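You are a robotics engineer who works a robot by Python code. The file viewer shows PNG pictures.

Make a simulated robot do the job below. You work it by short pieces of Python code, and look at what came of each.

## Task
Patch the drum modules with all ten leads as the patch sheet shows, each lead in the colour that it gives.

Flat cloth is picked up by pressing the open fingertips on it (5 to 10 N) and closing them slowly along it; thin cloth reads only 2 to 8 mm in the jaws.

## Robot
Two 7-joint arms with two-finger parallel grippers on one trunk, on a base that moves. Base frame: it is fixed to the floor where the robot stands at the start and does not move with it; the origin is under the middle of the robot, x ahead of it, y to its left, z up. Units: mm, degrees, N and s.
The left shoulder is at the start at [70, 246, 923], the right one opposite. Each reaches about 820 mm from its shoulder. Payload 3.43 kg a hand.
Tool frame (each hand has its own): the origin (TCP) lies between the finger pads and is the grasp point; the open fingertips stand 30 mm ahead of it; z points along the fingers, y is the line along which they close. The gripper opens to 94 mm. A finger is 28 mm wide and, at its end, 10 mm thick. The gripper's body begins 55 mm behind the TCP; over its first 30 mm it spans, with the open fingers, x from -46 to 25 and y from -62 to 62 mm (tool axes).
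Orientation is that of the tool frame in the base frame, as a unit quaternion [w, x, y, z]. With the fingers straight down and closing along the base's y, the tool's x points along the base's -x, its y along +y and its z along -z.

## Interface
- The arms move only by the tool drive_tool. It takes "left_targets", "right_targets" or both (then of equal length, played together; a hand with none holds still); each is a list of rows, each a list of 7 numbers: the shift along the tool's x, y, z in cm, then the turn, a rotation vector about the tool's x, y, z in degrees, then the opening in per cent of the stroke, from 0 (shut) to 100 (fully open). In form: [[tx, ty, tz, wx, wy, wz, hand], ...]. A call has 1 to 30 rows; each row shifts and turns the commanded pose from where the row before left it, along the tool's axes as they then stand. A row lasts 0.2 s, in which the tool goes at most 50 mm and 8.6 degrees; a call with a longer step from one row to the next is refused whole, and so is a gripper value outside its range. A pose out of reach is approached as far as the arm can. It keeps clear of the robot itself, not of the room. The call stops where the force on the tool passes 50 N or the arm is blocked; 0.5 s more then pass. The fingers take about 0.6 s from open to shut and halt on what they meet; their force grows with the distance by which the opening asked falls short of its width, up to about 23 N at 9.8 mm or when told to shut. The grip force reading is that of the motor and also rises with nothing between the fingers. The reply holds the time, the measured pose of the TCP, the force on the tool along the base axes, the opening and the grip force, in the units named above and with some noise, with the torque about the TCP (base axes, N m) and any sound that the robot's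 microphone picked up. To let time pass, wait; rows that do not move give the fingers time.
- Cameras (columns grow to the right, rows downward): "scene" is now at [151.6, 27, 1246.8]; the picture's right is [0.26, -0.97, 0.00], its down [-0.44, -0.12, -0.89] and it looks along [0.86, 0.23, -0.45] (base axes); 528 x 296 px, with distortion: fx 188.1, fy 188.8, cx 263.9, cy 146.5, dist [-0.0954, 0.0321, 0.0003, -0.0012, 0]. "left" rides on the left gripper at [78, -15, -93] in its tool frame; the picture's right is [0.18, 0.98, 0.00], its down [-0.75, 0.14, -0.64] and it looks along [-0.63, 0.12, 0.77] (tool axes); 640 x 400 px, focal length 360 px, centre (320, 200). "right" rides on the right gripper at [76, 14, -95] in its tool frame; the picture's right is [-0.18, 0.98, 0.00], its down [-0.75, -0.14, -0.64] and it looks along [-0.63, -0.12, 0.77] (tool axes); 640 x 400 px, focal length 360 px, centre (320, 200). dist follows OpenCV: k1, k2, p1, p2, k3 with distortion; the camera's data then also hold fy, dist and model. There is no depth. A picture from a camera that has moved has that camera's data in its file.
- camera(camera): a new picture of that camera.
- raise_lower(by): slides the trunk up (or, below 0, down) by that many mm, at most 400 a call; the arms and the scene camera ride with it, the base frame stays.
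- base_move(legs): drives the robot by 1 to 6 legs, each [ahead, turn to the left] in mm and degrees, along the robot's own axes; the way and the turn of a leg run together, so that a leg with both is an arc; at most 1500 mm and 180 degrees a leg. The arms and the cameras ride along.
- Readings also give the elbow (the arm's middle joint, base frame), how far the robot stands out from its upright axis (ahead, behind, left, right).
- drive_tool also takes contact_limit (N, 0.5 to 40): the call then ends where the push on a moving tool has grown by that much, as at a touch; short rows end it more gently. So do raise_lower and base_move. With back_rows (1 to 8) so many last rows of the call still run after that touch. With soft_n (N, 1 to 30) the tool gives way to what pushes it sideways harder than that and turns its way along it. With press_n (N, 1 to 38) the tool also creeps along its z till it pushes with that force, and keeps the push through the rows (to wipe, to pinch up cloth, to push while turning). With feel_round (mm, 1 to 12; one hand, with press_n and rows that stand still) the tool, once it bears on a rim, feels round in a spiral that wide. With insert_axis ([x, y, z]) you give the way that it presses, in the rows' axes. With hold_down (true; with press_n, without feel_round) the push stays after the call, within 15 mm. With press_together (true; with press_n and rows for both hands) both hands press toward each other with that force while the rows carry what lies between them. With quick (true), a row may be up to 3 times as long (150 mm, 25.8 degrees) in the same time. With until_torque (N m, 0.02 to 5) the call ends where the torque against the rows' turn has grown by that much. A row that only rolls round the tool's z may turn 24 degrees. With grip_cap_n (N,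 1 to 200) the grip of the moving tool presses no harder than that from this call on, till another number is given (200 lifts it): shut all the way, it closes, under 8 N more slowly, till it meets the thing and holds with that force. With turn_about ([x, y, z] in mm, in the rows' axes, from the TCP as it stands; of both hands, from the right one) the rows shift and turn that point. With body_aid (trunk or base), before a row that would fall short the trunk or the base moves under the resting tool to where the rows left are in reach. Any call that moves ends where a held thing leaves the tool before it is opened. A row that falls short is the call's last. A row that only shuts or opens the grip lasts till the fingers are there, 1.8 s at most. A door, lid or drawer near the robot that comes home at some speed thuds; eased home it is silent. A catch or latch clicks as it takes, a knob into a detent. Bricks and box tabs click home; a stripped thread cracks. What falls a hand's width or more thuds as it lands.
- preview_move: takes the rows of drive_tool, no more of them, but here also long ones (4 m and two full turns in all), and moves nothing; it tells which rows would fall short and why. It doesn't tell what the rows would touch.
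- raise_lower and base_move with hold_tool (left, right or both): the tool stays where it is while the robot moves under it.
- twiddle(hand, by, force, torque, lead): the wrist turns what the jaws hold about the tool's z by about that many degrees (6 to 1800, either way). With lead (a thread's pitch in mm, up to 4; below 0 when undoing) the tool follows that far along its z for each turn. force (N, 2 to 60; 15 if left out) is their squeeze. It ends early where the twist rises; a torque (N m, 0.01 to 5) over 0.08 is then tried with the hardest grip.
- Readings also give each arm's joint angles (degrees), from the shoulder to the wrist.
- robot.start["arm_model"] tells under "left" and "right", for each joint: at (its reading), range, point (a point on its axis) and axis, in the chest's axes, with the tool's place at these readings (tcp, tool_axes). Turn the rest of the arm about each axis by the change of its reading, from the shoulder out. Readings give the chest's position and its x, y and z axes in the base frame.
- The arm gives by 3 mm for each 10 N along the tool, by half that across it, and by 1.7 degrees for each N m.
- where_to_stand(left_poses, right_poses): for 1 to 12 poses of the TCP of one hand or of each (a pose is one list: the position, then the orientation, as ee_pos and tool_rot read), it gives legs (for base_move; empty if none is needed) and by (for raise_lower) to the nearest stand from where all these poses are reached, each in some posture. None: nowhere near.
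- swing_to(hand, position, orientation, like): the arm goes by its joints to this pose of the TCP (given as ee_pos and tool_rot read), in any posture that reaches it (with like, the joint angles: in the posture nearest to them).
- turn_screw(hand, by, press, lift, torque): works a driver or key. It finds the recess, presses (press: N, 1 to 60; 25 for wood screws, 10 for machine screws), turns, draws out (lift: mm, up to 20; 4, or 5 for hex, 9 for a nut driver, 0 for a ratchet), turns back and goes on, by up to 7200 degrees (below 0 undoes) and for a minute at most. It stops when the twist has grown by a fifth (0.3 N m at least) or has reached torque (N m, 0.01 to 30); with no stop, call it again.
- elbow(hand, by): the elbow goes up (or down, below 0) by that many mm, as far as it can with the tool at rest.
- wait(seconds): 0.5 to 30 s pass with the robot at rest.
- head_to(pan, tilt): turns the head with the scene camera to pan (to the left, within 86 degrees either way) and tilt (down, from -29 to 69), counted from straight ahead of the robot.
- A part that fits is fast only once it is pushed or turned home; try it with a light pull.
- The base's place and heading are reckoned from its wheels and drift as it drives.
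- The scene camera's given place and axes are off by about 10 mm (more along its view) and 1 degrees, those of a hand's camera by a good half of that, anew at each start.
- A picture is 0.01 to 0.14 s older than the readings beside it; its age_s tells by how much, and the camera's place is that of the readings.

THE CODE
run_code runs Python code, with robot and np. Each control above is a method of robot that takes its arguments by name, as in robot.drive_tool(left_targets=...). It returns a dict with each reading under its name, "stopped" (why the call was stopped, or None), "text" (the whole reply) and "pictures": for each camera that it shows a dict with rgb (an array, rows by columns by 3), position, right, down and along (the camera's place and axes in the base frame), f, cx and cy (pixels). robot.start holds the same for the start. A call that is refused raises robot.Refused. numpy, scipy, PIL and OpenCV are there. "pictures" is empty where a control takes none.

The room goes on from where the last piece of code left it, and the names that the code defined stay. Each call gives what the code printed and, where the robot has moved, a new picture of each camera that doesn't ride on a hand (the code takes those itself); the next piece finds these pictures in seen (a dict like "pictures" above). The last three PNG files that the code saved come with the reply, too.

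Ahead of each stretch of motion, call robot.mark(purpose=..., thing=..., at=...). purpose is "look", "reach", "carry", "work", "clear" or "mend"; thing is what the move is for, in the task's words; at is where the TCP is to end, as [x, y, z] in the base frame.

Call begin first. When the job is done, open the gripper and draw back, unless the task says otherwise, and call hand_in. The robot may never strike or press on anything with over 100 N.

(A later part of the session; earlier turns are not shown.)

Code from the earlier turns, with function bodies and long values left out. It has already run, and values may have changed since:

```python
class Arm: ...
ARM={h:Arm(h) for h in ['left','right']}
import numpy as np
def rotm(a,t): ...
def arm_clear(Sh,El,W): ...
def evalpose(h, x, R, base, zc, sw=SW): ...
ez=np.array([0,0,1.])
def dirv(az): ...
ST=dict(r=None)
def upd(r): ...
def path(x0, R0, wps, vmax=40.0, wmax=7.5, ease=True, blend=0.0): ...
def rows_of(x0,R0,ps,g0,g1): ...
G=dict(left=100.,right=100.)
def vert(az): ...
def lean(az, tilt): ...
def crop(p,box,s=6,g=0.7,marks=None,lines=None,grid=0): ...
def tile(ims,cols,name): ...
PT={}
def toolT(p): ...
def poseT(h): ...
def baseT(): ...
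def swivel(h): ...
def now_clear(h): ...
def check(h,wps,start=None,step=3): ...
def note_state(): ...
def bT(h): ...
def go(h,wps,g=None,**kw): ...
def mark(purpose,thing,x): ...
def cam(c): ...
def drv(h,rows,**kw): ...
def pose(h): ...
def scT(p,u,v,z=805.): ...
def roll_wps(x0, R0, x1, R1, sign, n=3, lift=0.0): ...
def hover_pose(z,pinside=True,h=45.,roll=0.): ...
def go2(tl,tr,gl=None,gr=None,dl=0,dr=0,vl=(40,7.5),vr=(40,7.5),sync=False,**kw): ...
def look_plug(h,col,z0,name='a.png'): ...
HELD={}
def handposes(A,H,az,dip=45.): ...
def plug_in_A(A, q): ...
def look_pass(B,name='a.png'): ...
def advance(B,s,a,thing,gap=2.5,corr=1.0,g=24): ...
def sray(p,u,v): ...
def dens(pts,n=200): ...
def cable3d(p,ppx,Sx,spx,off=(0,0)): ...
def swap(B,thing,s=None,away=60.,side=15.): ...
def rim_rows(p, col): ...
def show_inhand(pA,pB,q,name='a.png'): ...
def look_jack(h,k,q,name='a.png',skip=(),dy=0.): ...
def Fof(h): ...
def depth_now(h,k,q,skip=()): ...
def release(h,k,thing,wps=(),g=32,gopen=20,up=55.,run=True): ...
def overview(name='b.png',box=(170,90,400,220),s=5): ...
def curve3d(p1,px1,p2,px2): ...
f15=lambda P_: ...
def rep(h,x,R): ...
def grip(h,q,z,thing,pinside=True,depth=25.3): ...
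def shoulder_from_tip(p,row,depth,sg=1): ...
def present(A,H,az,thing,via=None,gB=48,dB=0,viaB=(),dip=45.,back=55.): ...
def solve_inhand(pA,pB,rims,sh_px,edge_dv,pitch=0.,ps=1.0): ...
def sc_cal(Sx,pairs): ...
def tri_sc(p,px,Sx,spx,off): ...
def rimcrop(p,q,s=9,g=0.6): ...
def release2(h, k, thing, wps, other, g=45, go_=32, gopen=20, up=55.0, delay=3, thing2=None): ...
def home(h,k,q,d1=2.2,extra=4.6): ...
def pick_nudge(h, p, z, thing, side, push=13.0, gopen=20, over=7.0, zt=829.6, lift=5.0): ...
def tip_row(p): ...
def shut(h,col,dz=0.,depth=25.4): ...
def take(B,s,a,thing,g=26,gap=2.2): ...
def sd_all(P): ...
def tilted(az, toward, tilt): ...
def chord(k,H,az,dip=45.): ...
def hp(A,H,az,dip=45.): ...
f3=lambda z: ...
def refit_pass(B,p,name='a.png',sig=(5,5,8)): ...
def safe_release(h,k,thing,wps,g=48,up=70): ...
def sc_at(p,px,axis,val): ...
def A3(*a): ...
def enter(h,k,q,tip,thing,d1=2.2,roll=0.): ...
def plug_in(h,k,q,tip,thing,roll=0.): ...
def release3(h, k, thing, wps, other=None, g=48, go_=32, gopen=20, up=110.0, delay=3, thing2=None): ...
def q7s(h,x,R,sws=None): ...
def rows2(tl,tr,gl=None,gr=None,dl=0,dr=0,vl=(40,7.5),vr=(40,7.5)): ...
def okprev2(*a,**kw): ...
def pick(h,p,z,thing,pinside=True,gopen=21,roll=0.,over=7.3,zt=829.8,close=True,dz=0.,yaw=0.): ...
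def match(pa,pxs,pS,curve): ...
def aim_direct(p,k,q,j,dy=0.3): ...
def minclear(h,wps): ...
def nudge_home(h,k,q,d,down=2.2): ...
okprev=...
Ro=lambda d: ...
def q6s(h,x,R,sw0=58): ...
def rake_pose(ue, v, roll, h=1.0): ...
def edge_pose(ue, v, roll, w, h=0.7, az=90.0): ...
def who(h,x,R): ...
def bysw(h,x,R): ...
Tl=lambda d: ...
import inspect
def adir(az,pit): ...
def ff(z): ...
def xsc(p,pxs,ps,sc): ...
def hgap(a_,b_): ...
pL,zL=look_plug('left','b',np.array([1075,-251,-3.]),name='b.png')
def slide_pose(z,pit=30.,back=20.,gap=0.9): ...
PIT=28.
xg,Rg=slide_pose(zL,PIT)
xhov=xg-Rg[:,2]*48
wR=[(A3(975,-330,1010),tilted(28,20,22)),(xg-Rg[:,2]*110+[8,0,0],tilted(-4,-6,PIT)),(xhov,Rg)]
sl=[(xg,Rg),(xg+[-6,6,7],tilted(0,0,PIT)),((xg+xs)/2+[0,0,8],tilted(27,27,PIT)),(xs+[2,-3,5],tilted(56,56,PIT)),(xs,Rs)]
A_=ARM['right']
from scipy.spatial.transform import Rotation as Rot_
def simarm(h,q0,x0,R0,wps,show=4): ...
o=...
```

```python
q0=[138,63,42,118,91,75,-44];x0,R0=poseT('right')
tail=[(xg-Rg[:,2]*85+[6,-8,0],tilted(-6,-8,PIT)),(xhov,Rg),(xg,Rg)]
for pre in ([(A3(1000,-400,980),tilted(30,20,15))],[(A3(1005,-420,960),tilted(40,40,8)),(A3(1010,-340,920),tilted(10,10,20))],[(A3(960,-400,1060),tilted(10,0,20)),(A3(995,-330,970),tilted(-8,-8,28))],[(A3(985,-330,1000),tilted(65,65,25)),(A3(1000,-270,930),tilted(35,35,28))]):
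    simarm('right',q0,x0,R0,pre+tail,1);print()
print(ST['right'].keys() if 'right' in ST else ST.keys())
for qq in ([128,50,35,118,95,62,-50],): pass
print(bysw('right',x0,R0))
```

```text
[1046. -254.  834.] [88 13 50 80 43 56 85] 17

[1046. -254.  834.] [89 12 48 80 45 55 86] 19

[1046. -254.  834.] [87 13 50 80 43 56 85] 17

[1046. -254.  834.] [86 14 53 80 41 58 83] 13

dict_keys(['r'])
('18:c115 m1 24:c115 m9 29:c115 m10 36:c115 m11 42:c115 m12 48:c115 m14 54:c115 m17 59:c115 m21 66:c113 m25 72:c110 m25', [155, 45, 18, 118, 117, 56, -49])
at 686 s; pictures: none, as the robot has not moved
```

```python
xhov=xg-Rg[:,2]*55
wR=[(A3(985,-360,1000),tilted(28,20,18)),(xg-Rg[:,2]*105+[8,-14,0],tilted(-2,-6,PIT)),(xhov,Rg)]
o=simarm('right',q0,x0,R0,wR,2)
if 'every row' in okprev('right',wR):
    mark('mend','free plug of the last blue lead',xg);go('right',wR,g=21)
    r=upd(robot.elbow(hand='right',by=-45));bT('right');note_state()
    pP,zP=look_plug('right','b',zL);print(zP)
```

```text
[ 933. -413. 1096.] [138  63  42 118  90  74 -42] 111
[ 987. -352.  994.] [118  43  44 112  70  54  29] 89
[1021. -251.  883.] [95 16 50 92 42 62 87] 37
right preview: every row is in reach
right t689.3 [1019.3 -251.9  882.5] F [-0.3  0.3  0. ] w 19.6 gf 0.0 q [95 16 50 92 43 61 86] sw 59 clr 37 zc 1250
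right t690.4 [1019.2 -251.8  882.3] F [ 0.9  0.6 -0.2] w 19.6 gf 0.1 q [84 22 63 91 32 71 76] sw 74 clr 16 zc 1256
plug [1068.09 -256.02   -8.54] rms 0.056 moved [0.29 1.71 0.1 ]
[1068.09 -256.02   -8.54]
at 690 s; pictures: scene, a.png
```

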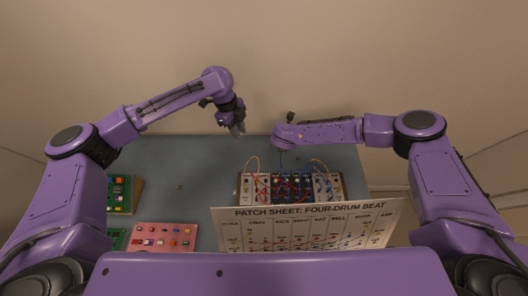

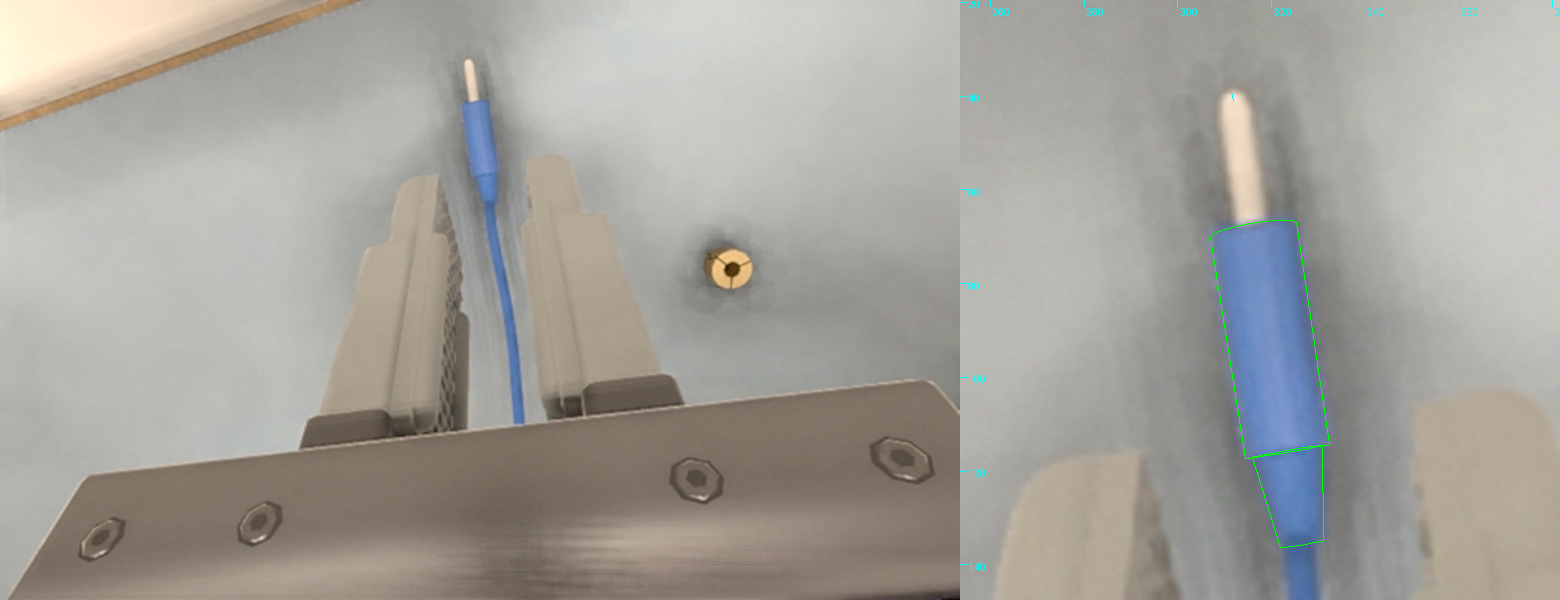

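```python
r=upd(robot.elbow(hand='right',by=95));bT('right');note_state()
pP,zP=look_plug('right','b',zP);print(zP)
xg,Rg=slide_pose(zP,PIT,gap=1.5)
xt,Rt=toolT(pP);xf,Rf=poseT('right');print('toolT-pose',xt-xf,xg)
qn=ST['r'];print([k_ for k_ in qn.keys()])
```

```text
right t691.8 [1019.3 -252.4  882.1] F [-0.9  0.7 -0.4] w 19.6 gf 0.1 q [105   5  35  91  56  47  99] sw 39 clr 64 zc 1255
plug [1068.19 -256.71   -8.45] rms 0.061 moved [ 0.1  -0.69  0.09]
[1068.19 -256.71   -8.45]
toolT-pose [0.04 0.26 0.52] [1046.71 -253.52  834.56]
['stopped', 'text', 'clock', 'left_ee_pos', 'left_tool_rot', 'left_force', 'left_wrist_torque', 'left_width', 'left_finger_force', 'left_joint angles', 'left_elbow', 'right_ee_pos', 'right_tool_rot', 'right_force', 'right_wrist_torque', 'right_width', 'right_finger_force', 'right_joint angles', 'right_elbow', 'trunk travel left (down, up)', 'robot x, y, heading', 'stands out', 'chest position', 'chest axes', 'head pan, tilt', 'pictures']
at 692 s; pictures: scene, a.png
```

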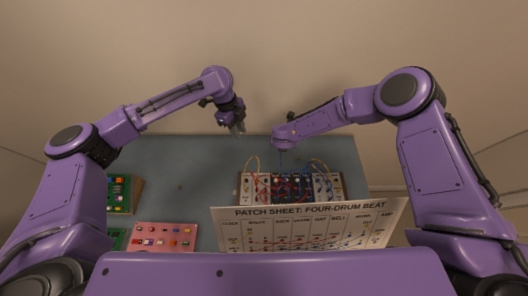

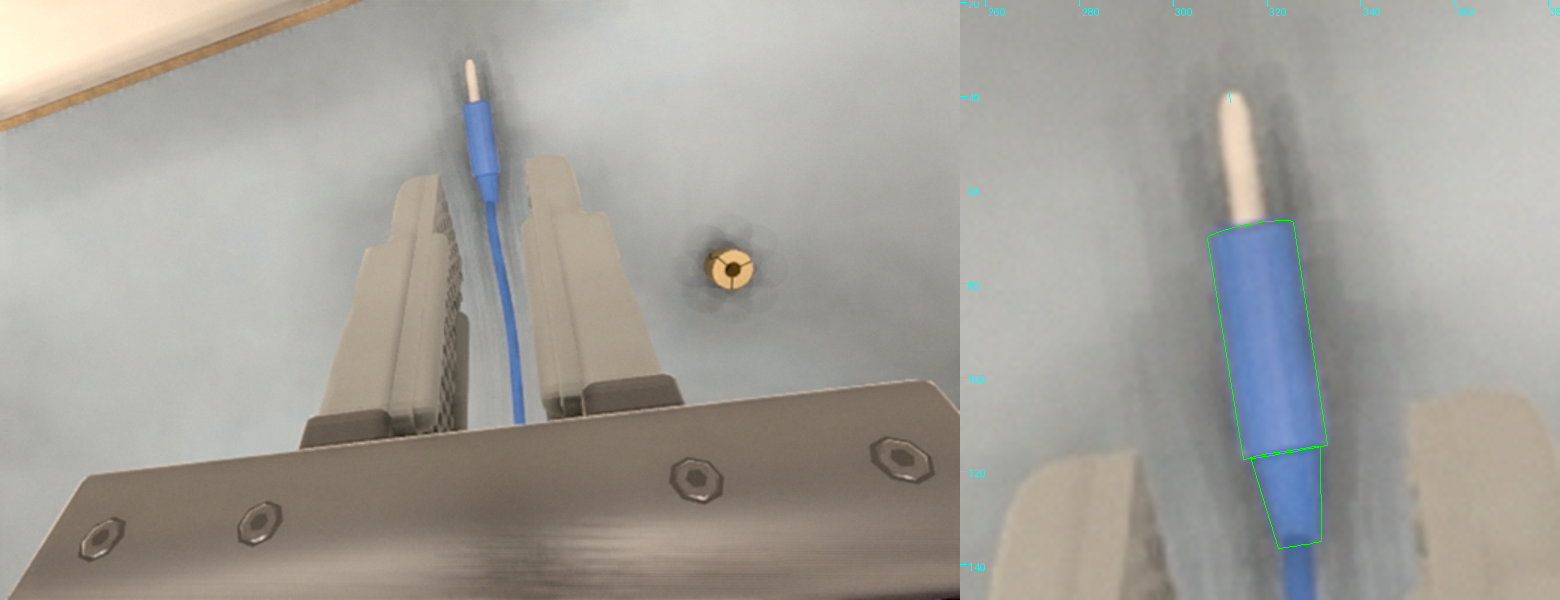

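```python
xg,Rg=slide_pose(zP,PIT,gap=0.5);xf,Rf=poseT('right');xg=xg-(toolT(pP)[0]-xf)*[1,1,0]
xs,Rs=slide_pose(A3(1005,-185,56),PIT,gap=0.5)
sl=[(xg+[-6,6,6],tilted(-2,-2,PIT)),((xg+xs)/2+[0,0,7],tilted(24,24,PIT)),(xs+[2,-3,5],tilted(52,52,PIT)),(xs,Rs)]
o=simarm('right',ST['r']['right_joint angles'],xf,Rf,[(xg,Rg)]+sl,10)
up=-Rg[:,2]
ps_=path(xf,Rf,[(xg+up*16,Rg)],22,7.5,ease=False)+[(xg+up*6,Rg,1),(xg+up*1.5,Rg,1),(xg,Rg,1)]
rows=rows_of(xf,Rf,ps_,G['right'],G['right'])+[[0,0,0,0,0,0,G['right']]]*2
mark('mend','free plug of the last blue lead',xg)
r=drv('right',rows);c=cam('right');pl=cam('left');print(Fof('right'))
tile([crop(c,(255,60,395,230),4,grid=20),crop(pl,(390,50,530,220),4,grid=20)],2,'a.png')
```

```text
[1031. -253.  860.] [101   4  34  86  56  45  99] 53
[1046. -254.  834.] [96  2 34 79 56 43 97] 40
[1041. -248.  839.] [97  3 33 82 55 40 95] 44
[1036. -244.  840.] [98  4 33 83 53 37 94] 45
[1032. -239.  840.] [98  4 33 85 51 34 92] 47
[1027. -235.  840.] [99  5 32 86 50 31 89] 48
[1022. -230.  840.] [99  5 32 87 49 27 87] 49
[1017. -226.  840.] [100   5  31  88  48  23  84] 50
[1012. -221.  840.] [100   5  30  88  48  19  82] 51
[1006. -216.  839.] [101   4  29  88  49  15  79] 53
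[1001. -212.  839.] [102   3  27  88  49  10  77] 54
[ 996. -207.  839.] [102   2  25  88  50   5  76] 56
[ 993. -203.  834.] [102   0  24  86  49   1  75] 55
right t693.2 [1047.2 -254.6  834.5] F [-0.3  0.6  0.3] w 19.6 gf 0.1 q [95  2 34 78 57 43 96] sw 40 clr 39 zc 1255
[-0.11 -0.21  0.64]
at 693 s; pictures: scene, a.png
```

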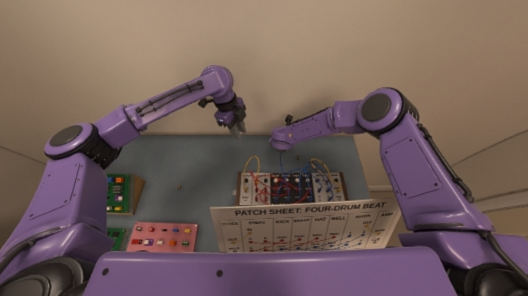

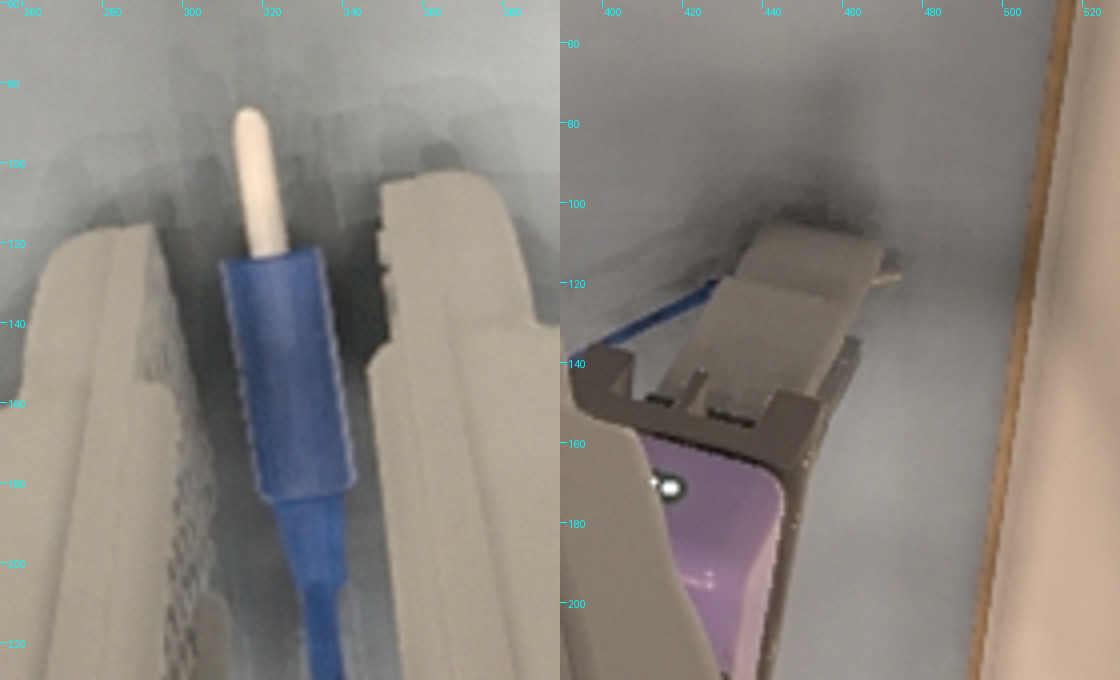

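```python
r=drv('right',[[0,0,0,0,0,0,0]]);G['right']=0;c=cam('right');print(Fof('right'))
crop(c,(255,60,395,230),4,grid=20).save('a.png')
```

```text
right t693.8 [1047.6 -254.6  834.1] F [ 0.4 -0.2  0.6] w 8.7 gf 23.0 q [95  2 34 78 57 43 96] sw 40 clr 39 zc 1255
[-0.26  0.24 -0.35]
at 694 s; pictures: scene, a.png
```

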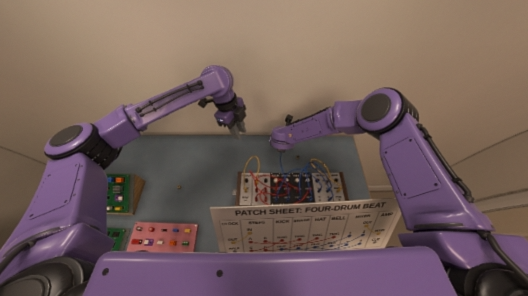

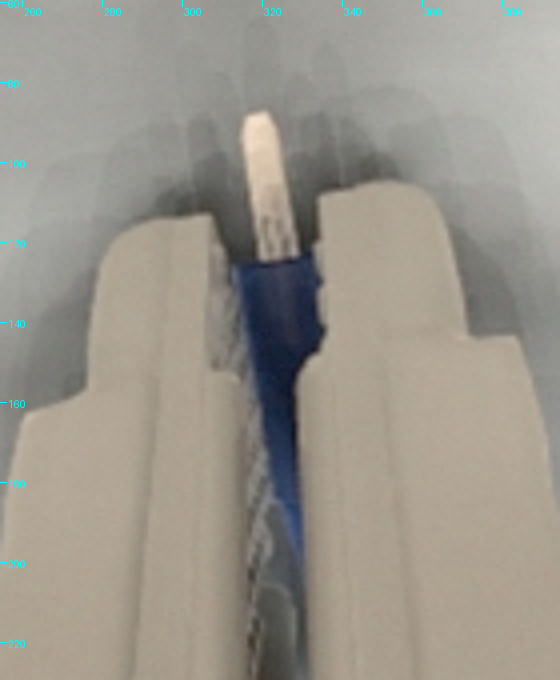

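```python
xs,Rs=slide_pose(A3(1003,-186,52),PIT,gap=0.6)
sl=[(xg+[-6,6,5],tilted(-2,-2,PIT)),((xg+xs)/2+[0,0,6],tilted(22,22,PIT)),(xs+[2,-3,4],tilted(49,49,PIT))]
xf,Rf=poseT('right')
if 'every row' in okprev('right',sl+[(xs,Rs)]):
    ps_=path(xf,Rf,sl,16,6.5)+[(xs+[0,0,1.2],Rs,1),(xs,Rs,1)]
    rows=rows_of(xf,Rf,ps_,0,0)+[[0,0,0,0,0,0,0],[0,0,0,0,0,0,20]]
    mark('mend','free plug of the last blue lead',xs)
    r=drv('right',rows);G['right']=20;print(Fof('right'))
    pR,zR=look_plug('right','b',A3(1003,-186,52));print(zR)
```

```text
right preview: every row is in reach
right t696.9 [ 990.  -201.7  834.1] F [ 0.6 -0.6  0.4] w 18.6 gf 0.0 q [102   2  26  88  50   6  75] sw 30 clr 51 zc 1250
[ 0.46 -0.1  -0.22]
plug [1005.89 -186.7    52.47] rms 0.147 moved [ 2.89 -0.7   0.47]
[1005.89 -186.7    52.47]
at 697 s; pictures: scene, a.png
```

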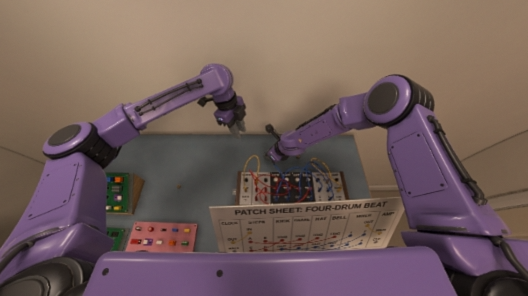

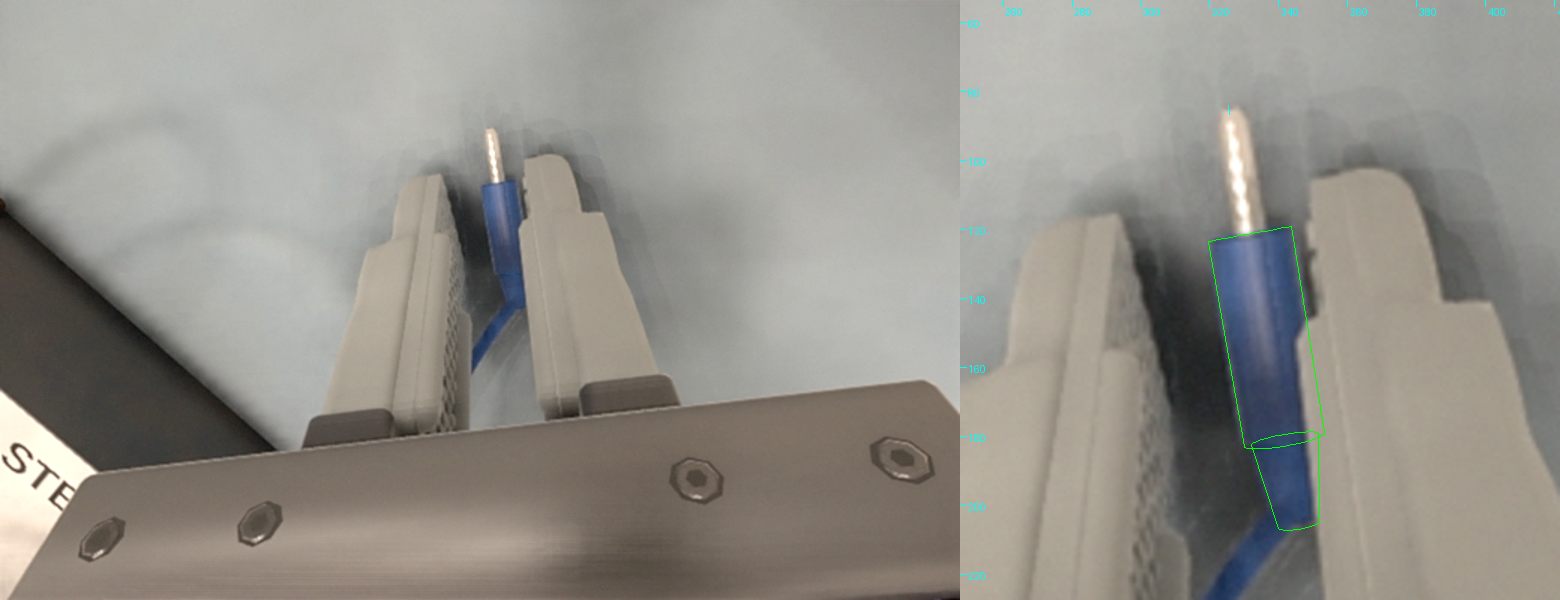

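```python
for H_,az_ in [((915,-70,1020),62),((925,-80,1020),58),((920,-75,1030),60),((930,-85,1035),55)]:
    a,(xA,RA),(xB,RB)=hp('left',H_,az_,50)
    print(H_,az_,'chord',round(chord('SO',H_,az_,50)),'dir',round(np.degrees(np.arctan2(H_[1]+258,H_[0]-787))))
    print('  L',who('left',xA-a*-55,RA)[:2],who('left',xA,RA)[:2],q7s('left',xA,RA));print('  R',who('right',xB-55*a,RB)[:2],bysw('right',xB,RB))
H=A3(922,-75,1028);AZ=60
a,(xA,RA),(xB,RB)=hp('left',H,AZ,50)
xf,Rf=poseT('right')
wR=[(xf+[0,0,40],Rf),(A3(982,-212,935),Rf),(A3(950,-238,1025),tilted(56,56,32)),(A3(872,-262,1125),RB)]
o=simarm('right',ST['r']['right_joint angles'],xf,Rf,wR+[(xB-55*a,RB),(xB,RB)],14);okprev('right',wR+[(xB-55*a,RB),(xB,RB)])
```

```text
(915, -70, 1020) 62 chord 265 dir 56
  L (47.011465597391975, 'wall') (63.60884329863404, 'wall') -119:-40(c70 m12) -102:-52(c70 m37) -84:-66(c70 m48) -66:-80(c70 m48) -48:-95(c70 m48) -29:-109(c70 m43)
  R (94.72349153512974, 'sheet') ('24:c99 m21 29:c99 m25 36:c99 m27 42:c99 m27 48:c96 m27 54:c89 m27 59:c81 m27 66:c73 m27 72:c61 m27', [123, 14, 52, 117, 60, 23, 55])
(925, -80, 1020) 58 chord 263 dir 52
  L (24.65227980240411, 'wall') (43.386684347486266, 'wall') -119:-41(c50 m16) -102:-54(c50 m39) -84:-67(c50 m53) -66:-80(c50 m53) -48:-94(c50 m53) -29:-107(c50 m44)
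  R (93.76628640287697, 'sheet') ('18:c100 m10 24:c100 m22 29:c100 m26 36:c100 m26 42:c100 m26 48:c96 m26 54:c89 m26 59:c82 m26 66:c73 m26 72:c61 m26', [124, 14, 51, 117, 57, 25, 60])
(920, -75, 1030) 60 chord 270 dir 54
  L (35.769596700380816, 'wall') (53.446255966760646, 'wall') -119:-39(c60 m14) -102:-52(c60 m38) -84:-65(c60 m50) -66:-79(c60 m50) -48:-94(c60 m50) -29:-107(c60 m43)
  R (100.07501387134388, 'sheet') ('18:c102 m0 24:c102 m22 29:c102 m26 36:c102 m26 42:c102 m26 48:c98 m26 54:c91 m26 59:c83 m26 66:c75 m26 72:c63 m26', [125, 15, 52, 117, 62, 24, 54])
(930, -85, 1035) 55 chord 272 dir 50
  L (10.726099177348488, 'wall') (31.00392963455215, 'wall') -119:-40(c38 m18) -102:-53(c38 m40) -84:-66(c38 m56) -66:-79(c38 m56) -48:-92(c38 m54) -29:-105(c38 m42)
  R (100.46528304626256, 'sheet') ('18:c103 m19 24:c103 m23 29:c103 m26 36:c103 m26 42:c103 m26 48:c99 m26 54:c92 m26 59:c85 m26 66:c77 m26 72:c65 m26', [125, 16, 52, 118, 59, 28, 59])
[ 990. -202.  859.] [107   1  25  92  52   5  76] 63
[ 988. -204.  888.] [113   1  24  97  55   3  77] 76
[ 984. -209.  917.] [120   0  23 101  57   1  79] 87
[ 978. -215.  945.] [125   0  22 105  58  -1  80] 97
[ 969. -223.  972.] [131   3  22 110  58  -2  79] 104
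[ 959. -231.  999.] [136   5  22 115  57  -4  80] 108
[ 949. -238. 1026.] [142   7  20 119  58  -7  80] 113
[ 931. -244. 1049.] [147  11  21 124  57  -7  79] 115
[ 913. -249. 1072.] [152  14  20 129  57  -8  78] 114
[ 895. -255. 1095.] [159  17  19 134  56 -10  79] 108
[ 878. -260. 1118.] [166  18  17 138  57 -13  81] 106
[ 875. -242. 1121.] [165  18  20 138  58 -11  81] 106
[ 879. -213. 1116.] [160  16  26 135  59  -6  80] 106
[ 883. -184. 1111.] [156  14  32 132  60  -2  80] 106
[ 888. -156. 1105.] [152  11  36 129  60   1  81] 107
[ 892. -127. 1100.] [148   7  39 124  61   3  82] 107
[ 902. -110. 1077.] [140   6  42 120  57   8  80] 104
[ 909.  -97. 1058.] [135   5  43 117  54  11  79] 104
right preview: every row is in reach
at 697 s; pictures: scene
```

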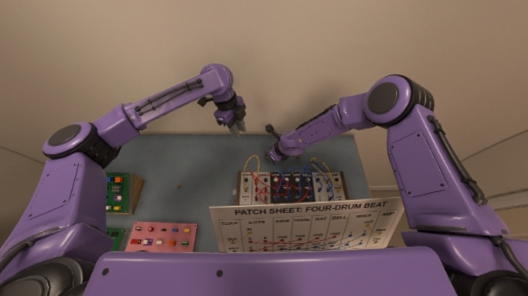

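```python
H=A3(910,-76,1020);AZ=62;print(chord('SO',H,AZ,50))
a,(xA,RA),(xB,RB)=hp('left',H,AZ,50)
wR=[(xf+[0,0,40],Rf),(A3(982,-214,935),tilted(52,50,25)),(A3(945,-245,1025),tilted(54,45,22)),(A3(878,-268,1095),tilted(58,45,20))]
o=simarm('right',ST['r']['right_joint angles'],xf,Rf,wR+[(xB-55*a,RB),(xB,RB)],12)
z0=A3(1007,-188,52);xh,Rh=hover_pose(z0+[0,0,5],h=45)
wL=[(A3(1000,-150,945),lean(58,-5)),(xh,Rh)]
xl,Rl=poseT('left');PR=path(xf,Rf,wR,40,7.5)
for dl in (5,7,9):
    PL=[(xl,Rl,0)]*dl+path(xl,Rl,wL,40,7.5)
    print(dl,[int(hgap(PL[min(i,len(PL)-1)],PR[min(i,len(PR)-1)])) for i in range(max(len(PL),len(PR)))])
print(minclear('left',wL),minclear('right',wR),who('left',xh-[0,0,45],Rh));okprev2(wL,wR,dl=7)
```

```text
258.7753314621265
[ 990. -202.  859.] [107   1  25  92  52   5  76] 63
[ 987. -207.  898.] [117  -3  21  98  58   0  79] 82
[ 981. -215.  937.] [127 -10  17 103  63  -8  87] 99
[ 967. -227.  972.] [136 -12  16 109  63 -12  91] 108
[ 952. -239. 1007.] [145 -14  15 115  63 -17  95] 115
[ 932. -249. 1039.] [154 -15  15 120  62 -21  99] 115
[ 905. -259. 1067.] [163 -16  16 126  61 -25 102] 115
[ 878. -268. 1095.] [172 -16  17 132  60 -30 105] 115
[ 879. -229. 1094.] [169 -11  22 131  63 -24 100] 115
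[ 880. -189. 1093.] [163  -5  28 130  66 -15  91] 109
[ 881. -149. 1092.] [153   5  35 127  66  -2  79] 101
[ 888. -118. 1077.] [140  10  43 123  58  10  74] 95
[ 898.  -98. 1050.] [131   8  45 118  52  14  74] 94
5 [89, 61, 43, 44, 60, 72, 55, 63, 83, 97, 107]
7 [89, 61, 43, 44, 60, 80, 97, 98, 90, 79, 83, 97, 107]
9 [89, 61, 43, 44, 60, 80, 97, 111, 120, 109, 90, 79, 83, 97, 107]
(np.float64(47.5), 12, 13) (np.float64(29.9), 0, 22) (47.459846272402274, 'wall', [0.0, 0.0, -190.0, 62.0])
preview2: every row is in reach
at 697 s; pictures: scene
```

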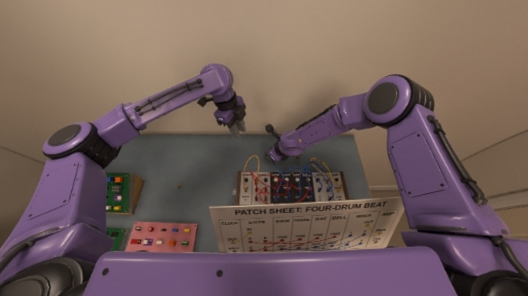

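```python
wR=[(xf+[0,0,40],Rf),(A3(980,-216,932),tilted(54,54,32)),(A3(938,-240,1022),tilted(58,58,38)),(A3(880,-240,1080),RB)]
o=simarm('right',ST['r']['right_joint angles'],xf,Rf,wR+[(xB-55*a,RB),(xB,RB)],8)
PR=path(xf,Rf,wR,40,7.5);PL=[(xl,Rl,0)]*7+path(xl,Rl,wL,40,7.5)
g_=[int(hgap(PL[min(i,len(PL)-1)],PR[min(i,len(PR)-1)])) for i in range(max(len(PL),len(PR)))];print(g_,minclear('right',wR))
if okprev2(wL,wR,dl=7) and min(g_)>35:
    mark('reach','free plug of the last blue lead',xh)
    go2(wL,wR,gl=22,gr=20,dl=7)
    pP,zP=look_plug('left','b',z0);print(zP)
```

```text
[ 990. -202.  849.] [105   2  26  91  51   6  75] 58
[ 986. -207.  897.] [113   5  26  99  51   5  75] 77
[ 975. -219.  943.] [120  12  28 107  48   6  73] 88
[ 955. -230.  986.] [128  19  28 116  46   6  72] 101
[ 932. -240. 1028.] [137  24  26 124  46   3  72] 109
[ 898. -240. 1062.] [146  25  25 132  48   1  73] 93
[ 880. -216. 1083.] [150  23  28 134  50   2  75] 89
[ 881. -167. 1088.] [147  16  36 130  53   5  78] 94
[ 885. -123. 1084.] [143   9  41 125  55   7  80] 96
[ 898.  -98. 1050.] [133   7  44 118  49  13  79] 94
[91, 65, 55, 62, 83, 107, 124, 121, 109, 95, 95, 94, 94] (np.float64(30.1), 0, 20)
preview2: every row is in reach
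left t700.4 [1009.9 -182.2  875. ] F [ 0.3 -0.7 -0.6] w 21.4 gf 0.1 q [ 70   6  87  61 -78 -91 -39] sw -97 clr 53 zc 1252
right t700.4 [ 881.4 -240.9 1079.7] F [ 0.2  0.4 -0.5] w 18.6 gf 0.0 q [151  25  23 135  50  -2  72] sw 32 clr 89 zc 1252
plug [1022.27 -203.34  -56.75] rms 0.036 moved [  15.27  -15.34 -108.75]
[1022.27 -203.34  -56.75]
at 700 s; pictures: scene, a.png
```

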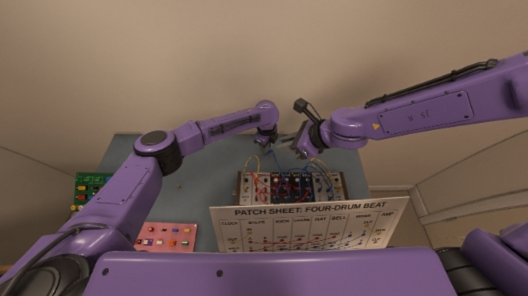

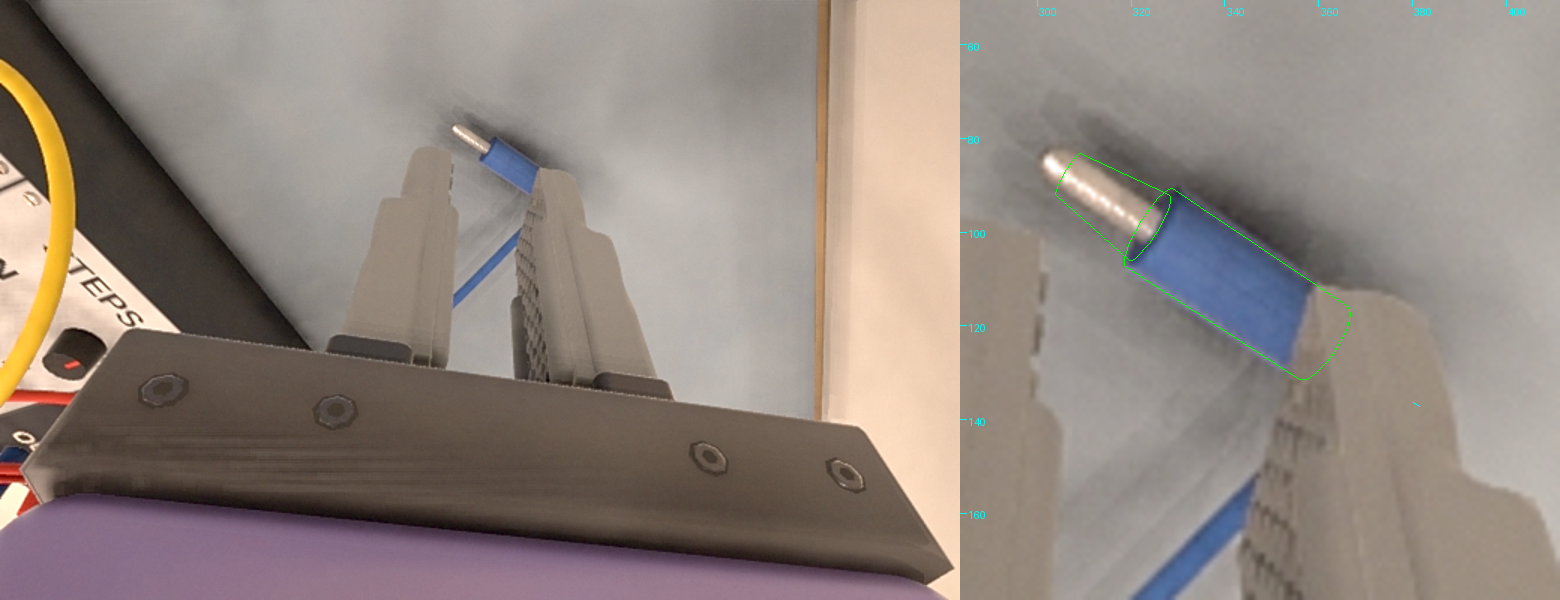

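```python
pP,zP=look_plug('left','b',A3(1009.3,-183.5,123));print(zP)
for yaw in (0,-10,-20):
    xh,Rh=hover_pose(zP+[0,0,yaw],h=0);print(yaw,xh.round(),who('left',xh,Rh)[:2],q7s('left',xh,Rh))
```

```text
plug [1010.08 -184.73  123.21] rms 0.091 moved [ 0.78 -1.23  0.21]
[1010.08 -184.73  123.21]
0 [1007. -179.  830.] (49.52961184802348, 'wall') -119:23(c58 m26) -102:24(c58 m27) -84:22(c58 m26) -66:18(c58 m22) -48:12(c58 m16) -29:3(c58 m9)
-10 [1008. -179.  830.] (50.48347848968581, 'wall') -119:13(c57 m26) -102:13(c57 m27) -84:12(c57 m26) -66:8(c57 m22) -48:2(c57 m16) -29:-6(c57 m9)
-20 [1009. -178.  830.] (49.40717092466889, 'wall') -119:3(c56 m26) -102:3(c56 m27) -84:2(c56 m26) -66:-1(c56 m22) -48:-7(c56 m16) -29:-16(c56 m9)
at 700 s; pictures: a.png
```

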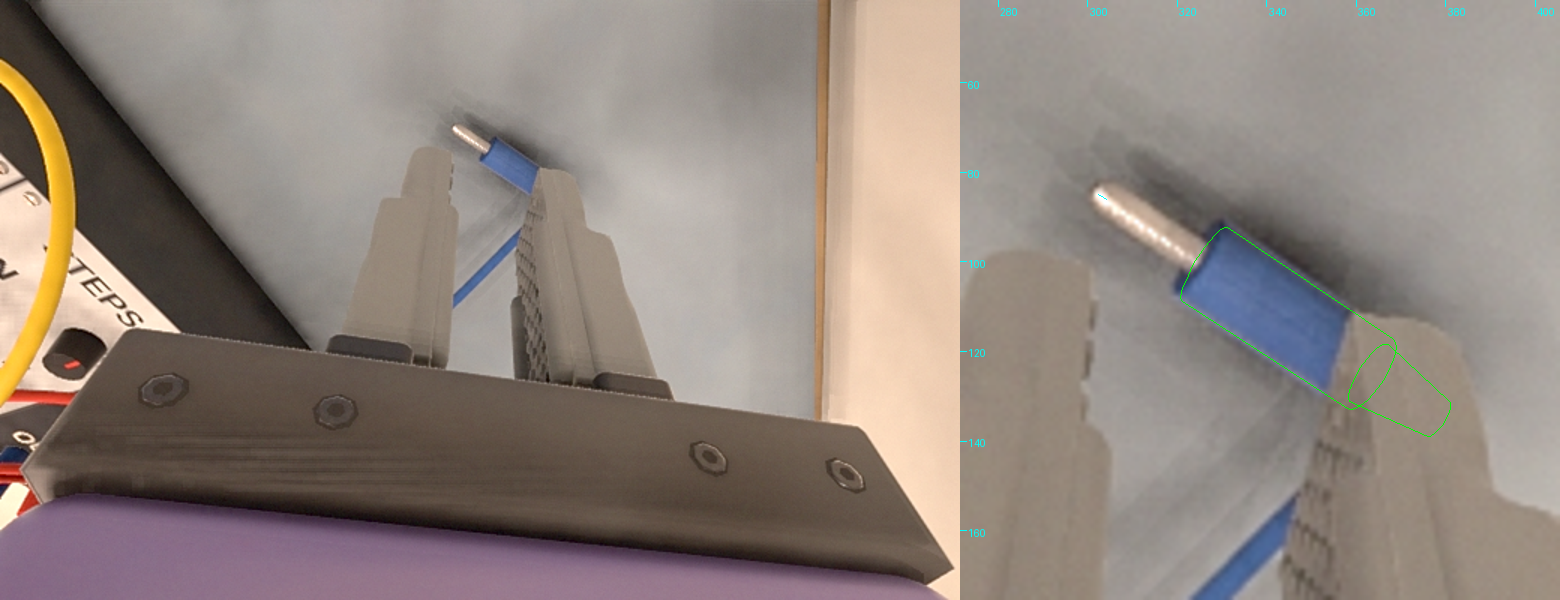

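```python
zP2=zP+np.r_[dirv(zP[2])[:2]*0.8,0]
c=pick('left',pP,zP2,'last blue lead',gopen=22,over=7.3,yaw=-5,close=False)
```

```text
left t703.2 [1007.6 -177.3  830.2] F [-0.2 -0.   0. ] w 21.4 gf 0.1 q [ 67   5  84  56 -81 -85  18] sw -95 clr 55 zc 1250
NOT CLOSED
at 703 s; pictures: scene, a.png
```

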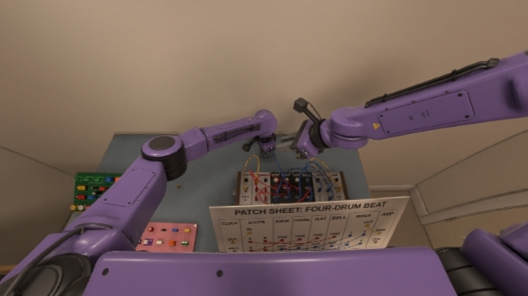

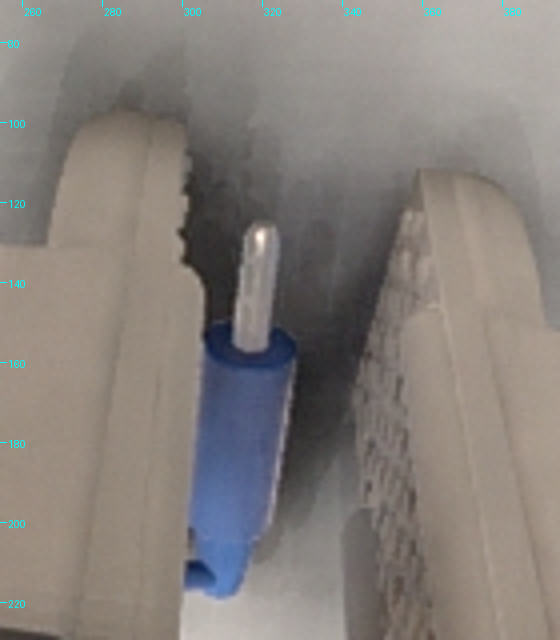

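```python
c=shut('left','b',depth=26.0);print(HELD)
```

```text
left t704.1 [1007.  -177.5  830. ] F [-0.2 -0.4  0.4] w 8.9 gf 23.0 q [ 67   5  84  56 -81 -85  18] sw -95 clr 56 zc 1250
{'left': {'s': array([-6.5,  0. , 26. ]), 'sg': 1, 'col': 'b'}}
at 704 s; pictures: scene, c.png
```

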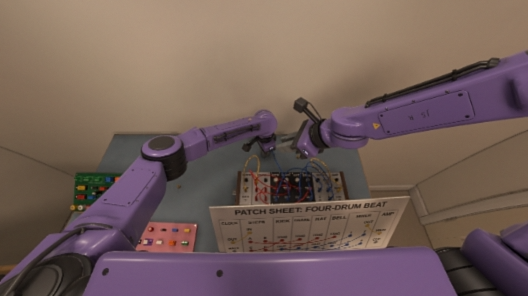

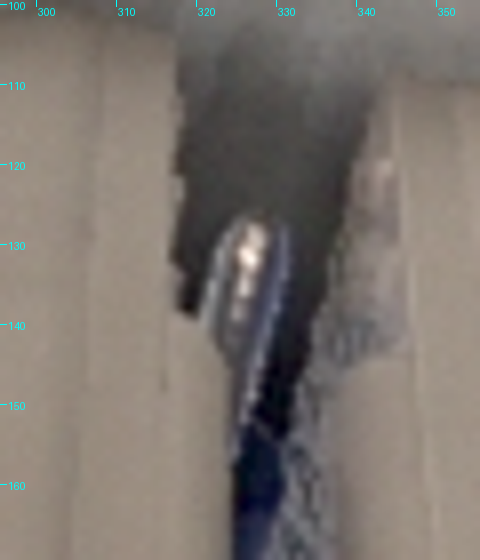

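```python
HELD['left']['s']=np.array([shoulder_from_tip(c,125.8,26.0),0,26.0]);print(HELD)
H=A3(908,-80,1020);print(chord('SO',H,AZ,50))
a,n,(xA,RA),(xB,RB)=handposes('left',H,AZ,50);x,R=poseT('left')
via=[(x+[-8,-3,45],R),(A3(968,-148,958),lean(92,-24))]
ch=[int(np.linalg.norm(x_+R_@(HELD['left']['s']+[-34,0,0])-(PT['SO']+[0,0,34]))) for x_,R_,_ in path(x,R,via+[(xA,RA)],32,7.5)];print(ch)
xr,Rr=poseT('right');PL=path(x,R,via+[(xA,RA)],32,7.5);PR=[(xr,Rr,0)]*7+path(xr,Rr,[(xB-55*a,RB)],40,7.5)
g_=[int(hgap(PL[min(i,len(PL)-1)],PR[min(i,len(PR)-1)])) for i in range(max(len(PL),len(PR)))];print(g_,minclear('left',via+[(xA,RA)]))
if max(ch)<264 and min(g_)>30:
    pB,s_,a_=present('left',H,AZ,'last blue lead',via=via,dB=7,dip=50);print(s_,a_)
```

```text
{'left': {'s': array([-7.1,  0. , 26. ]), 'sg': 1, 'col': 'b'}}
255.40113917689027
[248, 237, 226, 218, 211, 207, 205, 206, 211, 219, 231, 246, 255]
[108, 88, 92, 98, 102, 111, 123, 132, 126, 112, 109, 122, 129] (np.float64(51.5), 0, 23)
left preview: every row is in reach
right preview: every row is in reach
left t707.4 [ 919.5  -58.8 1032.2] F [0.  0.4 0.1] w 8.9 gf 22.6 q [ 61  51 111  97 -31 -93 -52] sw -103 clr 76 zc 1252
right t707.4 [ 880.1 -131.5 1092.7] F [-0.1  1.1 -0.3] w 45.0 gf 0.1 q [146   9  40 126  59   5  79] sw 27 clr 99 zc 1252
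offset [ 0.42 -0.29] rms 0.074 in taker [-0.05  0.4  93.67] [ 0.01 -0.    1.  ]
[ 908.74  -78.99 1020.59] [ 0.3   0.57 -0.76]
at 707 s; pictures: scene, a.png
```

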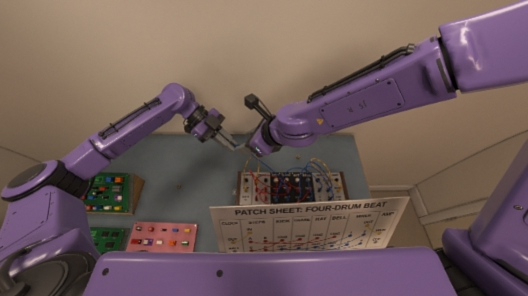

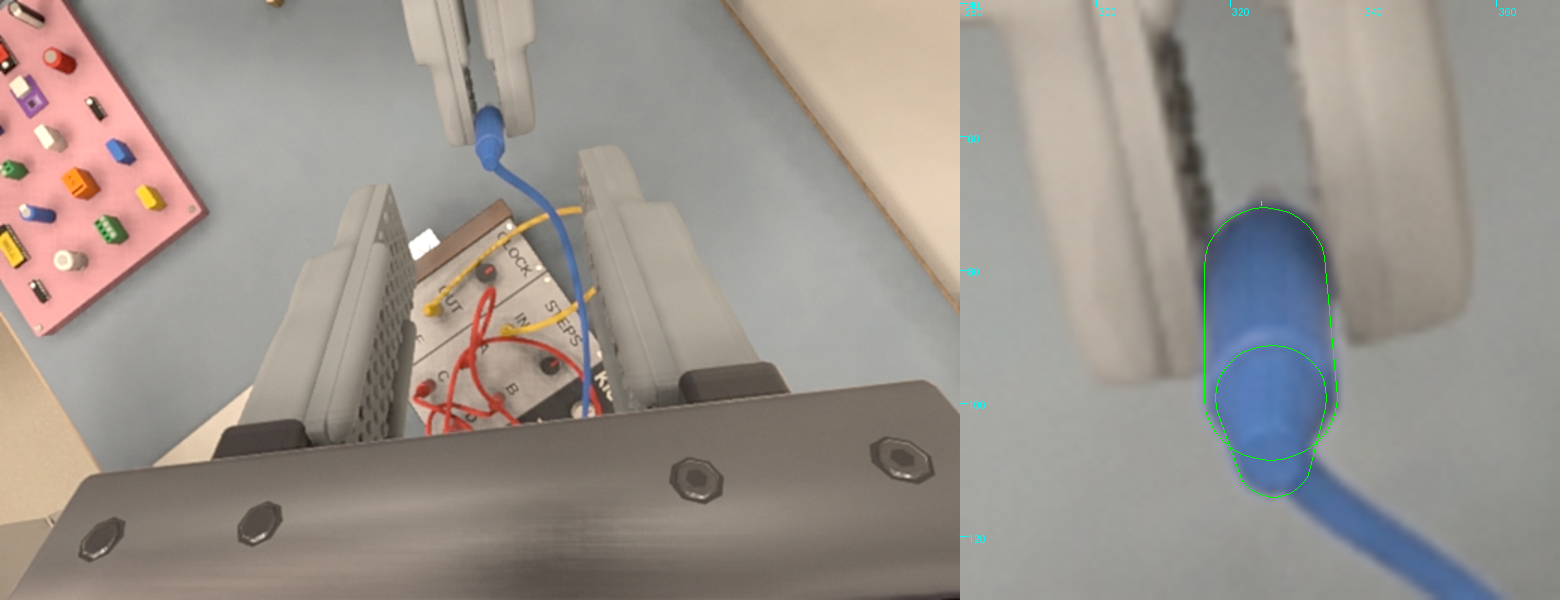

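```python
pA,pB=take('right',s_,a_,'last blue lead',gap=3.4)
```

```text
right t708.8 [ 896.3 -101.7 1050.1] F [ 0.4 -0.4  0.8] w 24.3 gf 0.0 q [132   8  44 119  50  14  77] sw 37 clr 94 zc 1252
offset [ 0.96 -1.67] rms 0.121 in taker [ 2.21  1.13 39.3 ] [ 0. -0.  1.]
right t709.7 [ 895.5 -101.7 1049.6] F [1.3 0.2 0. ] w 8.7 gf 22.8 q [132   9  44 119  50  14  77] sw 37 clr 94 zc 1252
left t711.7 [ 946.5   -9.4 1057.8] F [-0.6 -0.2 -0.2] w 29.8 gf 0.0 q [  64   52  113   90  -23 -104  -52] sw -103 clr 47 zc 1254
right t711.7 [ 895.9 -102.2 1049.8] F [0.1 0.6 0.2] w 8.5 gf 23.7 q [132   8  44 119  48  14  79] sw 37 clr 94 zc 1254
(np.float64(115.7118576215088), 326)
A finger marks [[297.438494327801, 145.87798264757083], [329.0442580065173, 151.00330248959352], [299.73575895969316, 122.07753294164051], [328.28920555083107, 126.93054410881481]] A shoulder [316.9  119.99] B rims [112.19 119.4  153.16 173.07]
at 712 s; pictures: scene, b.png, a.png
```

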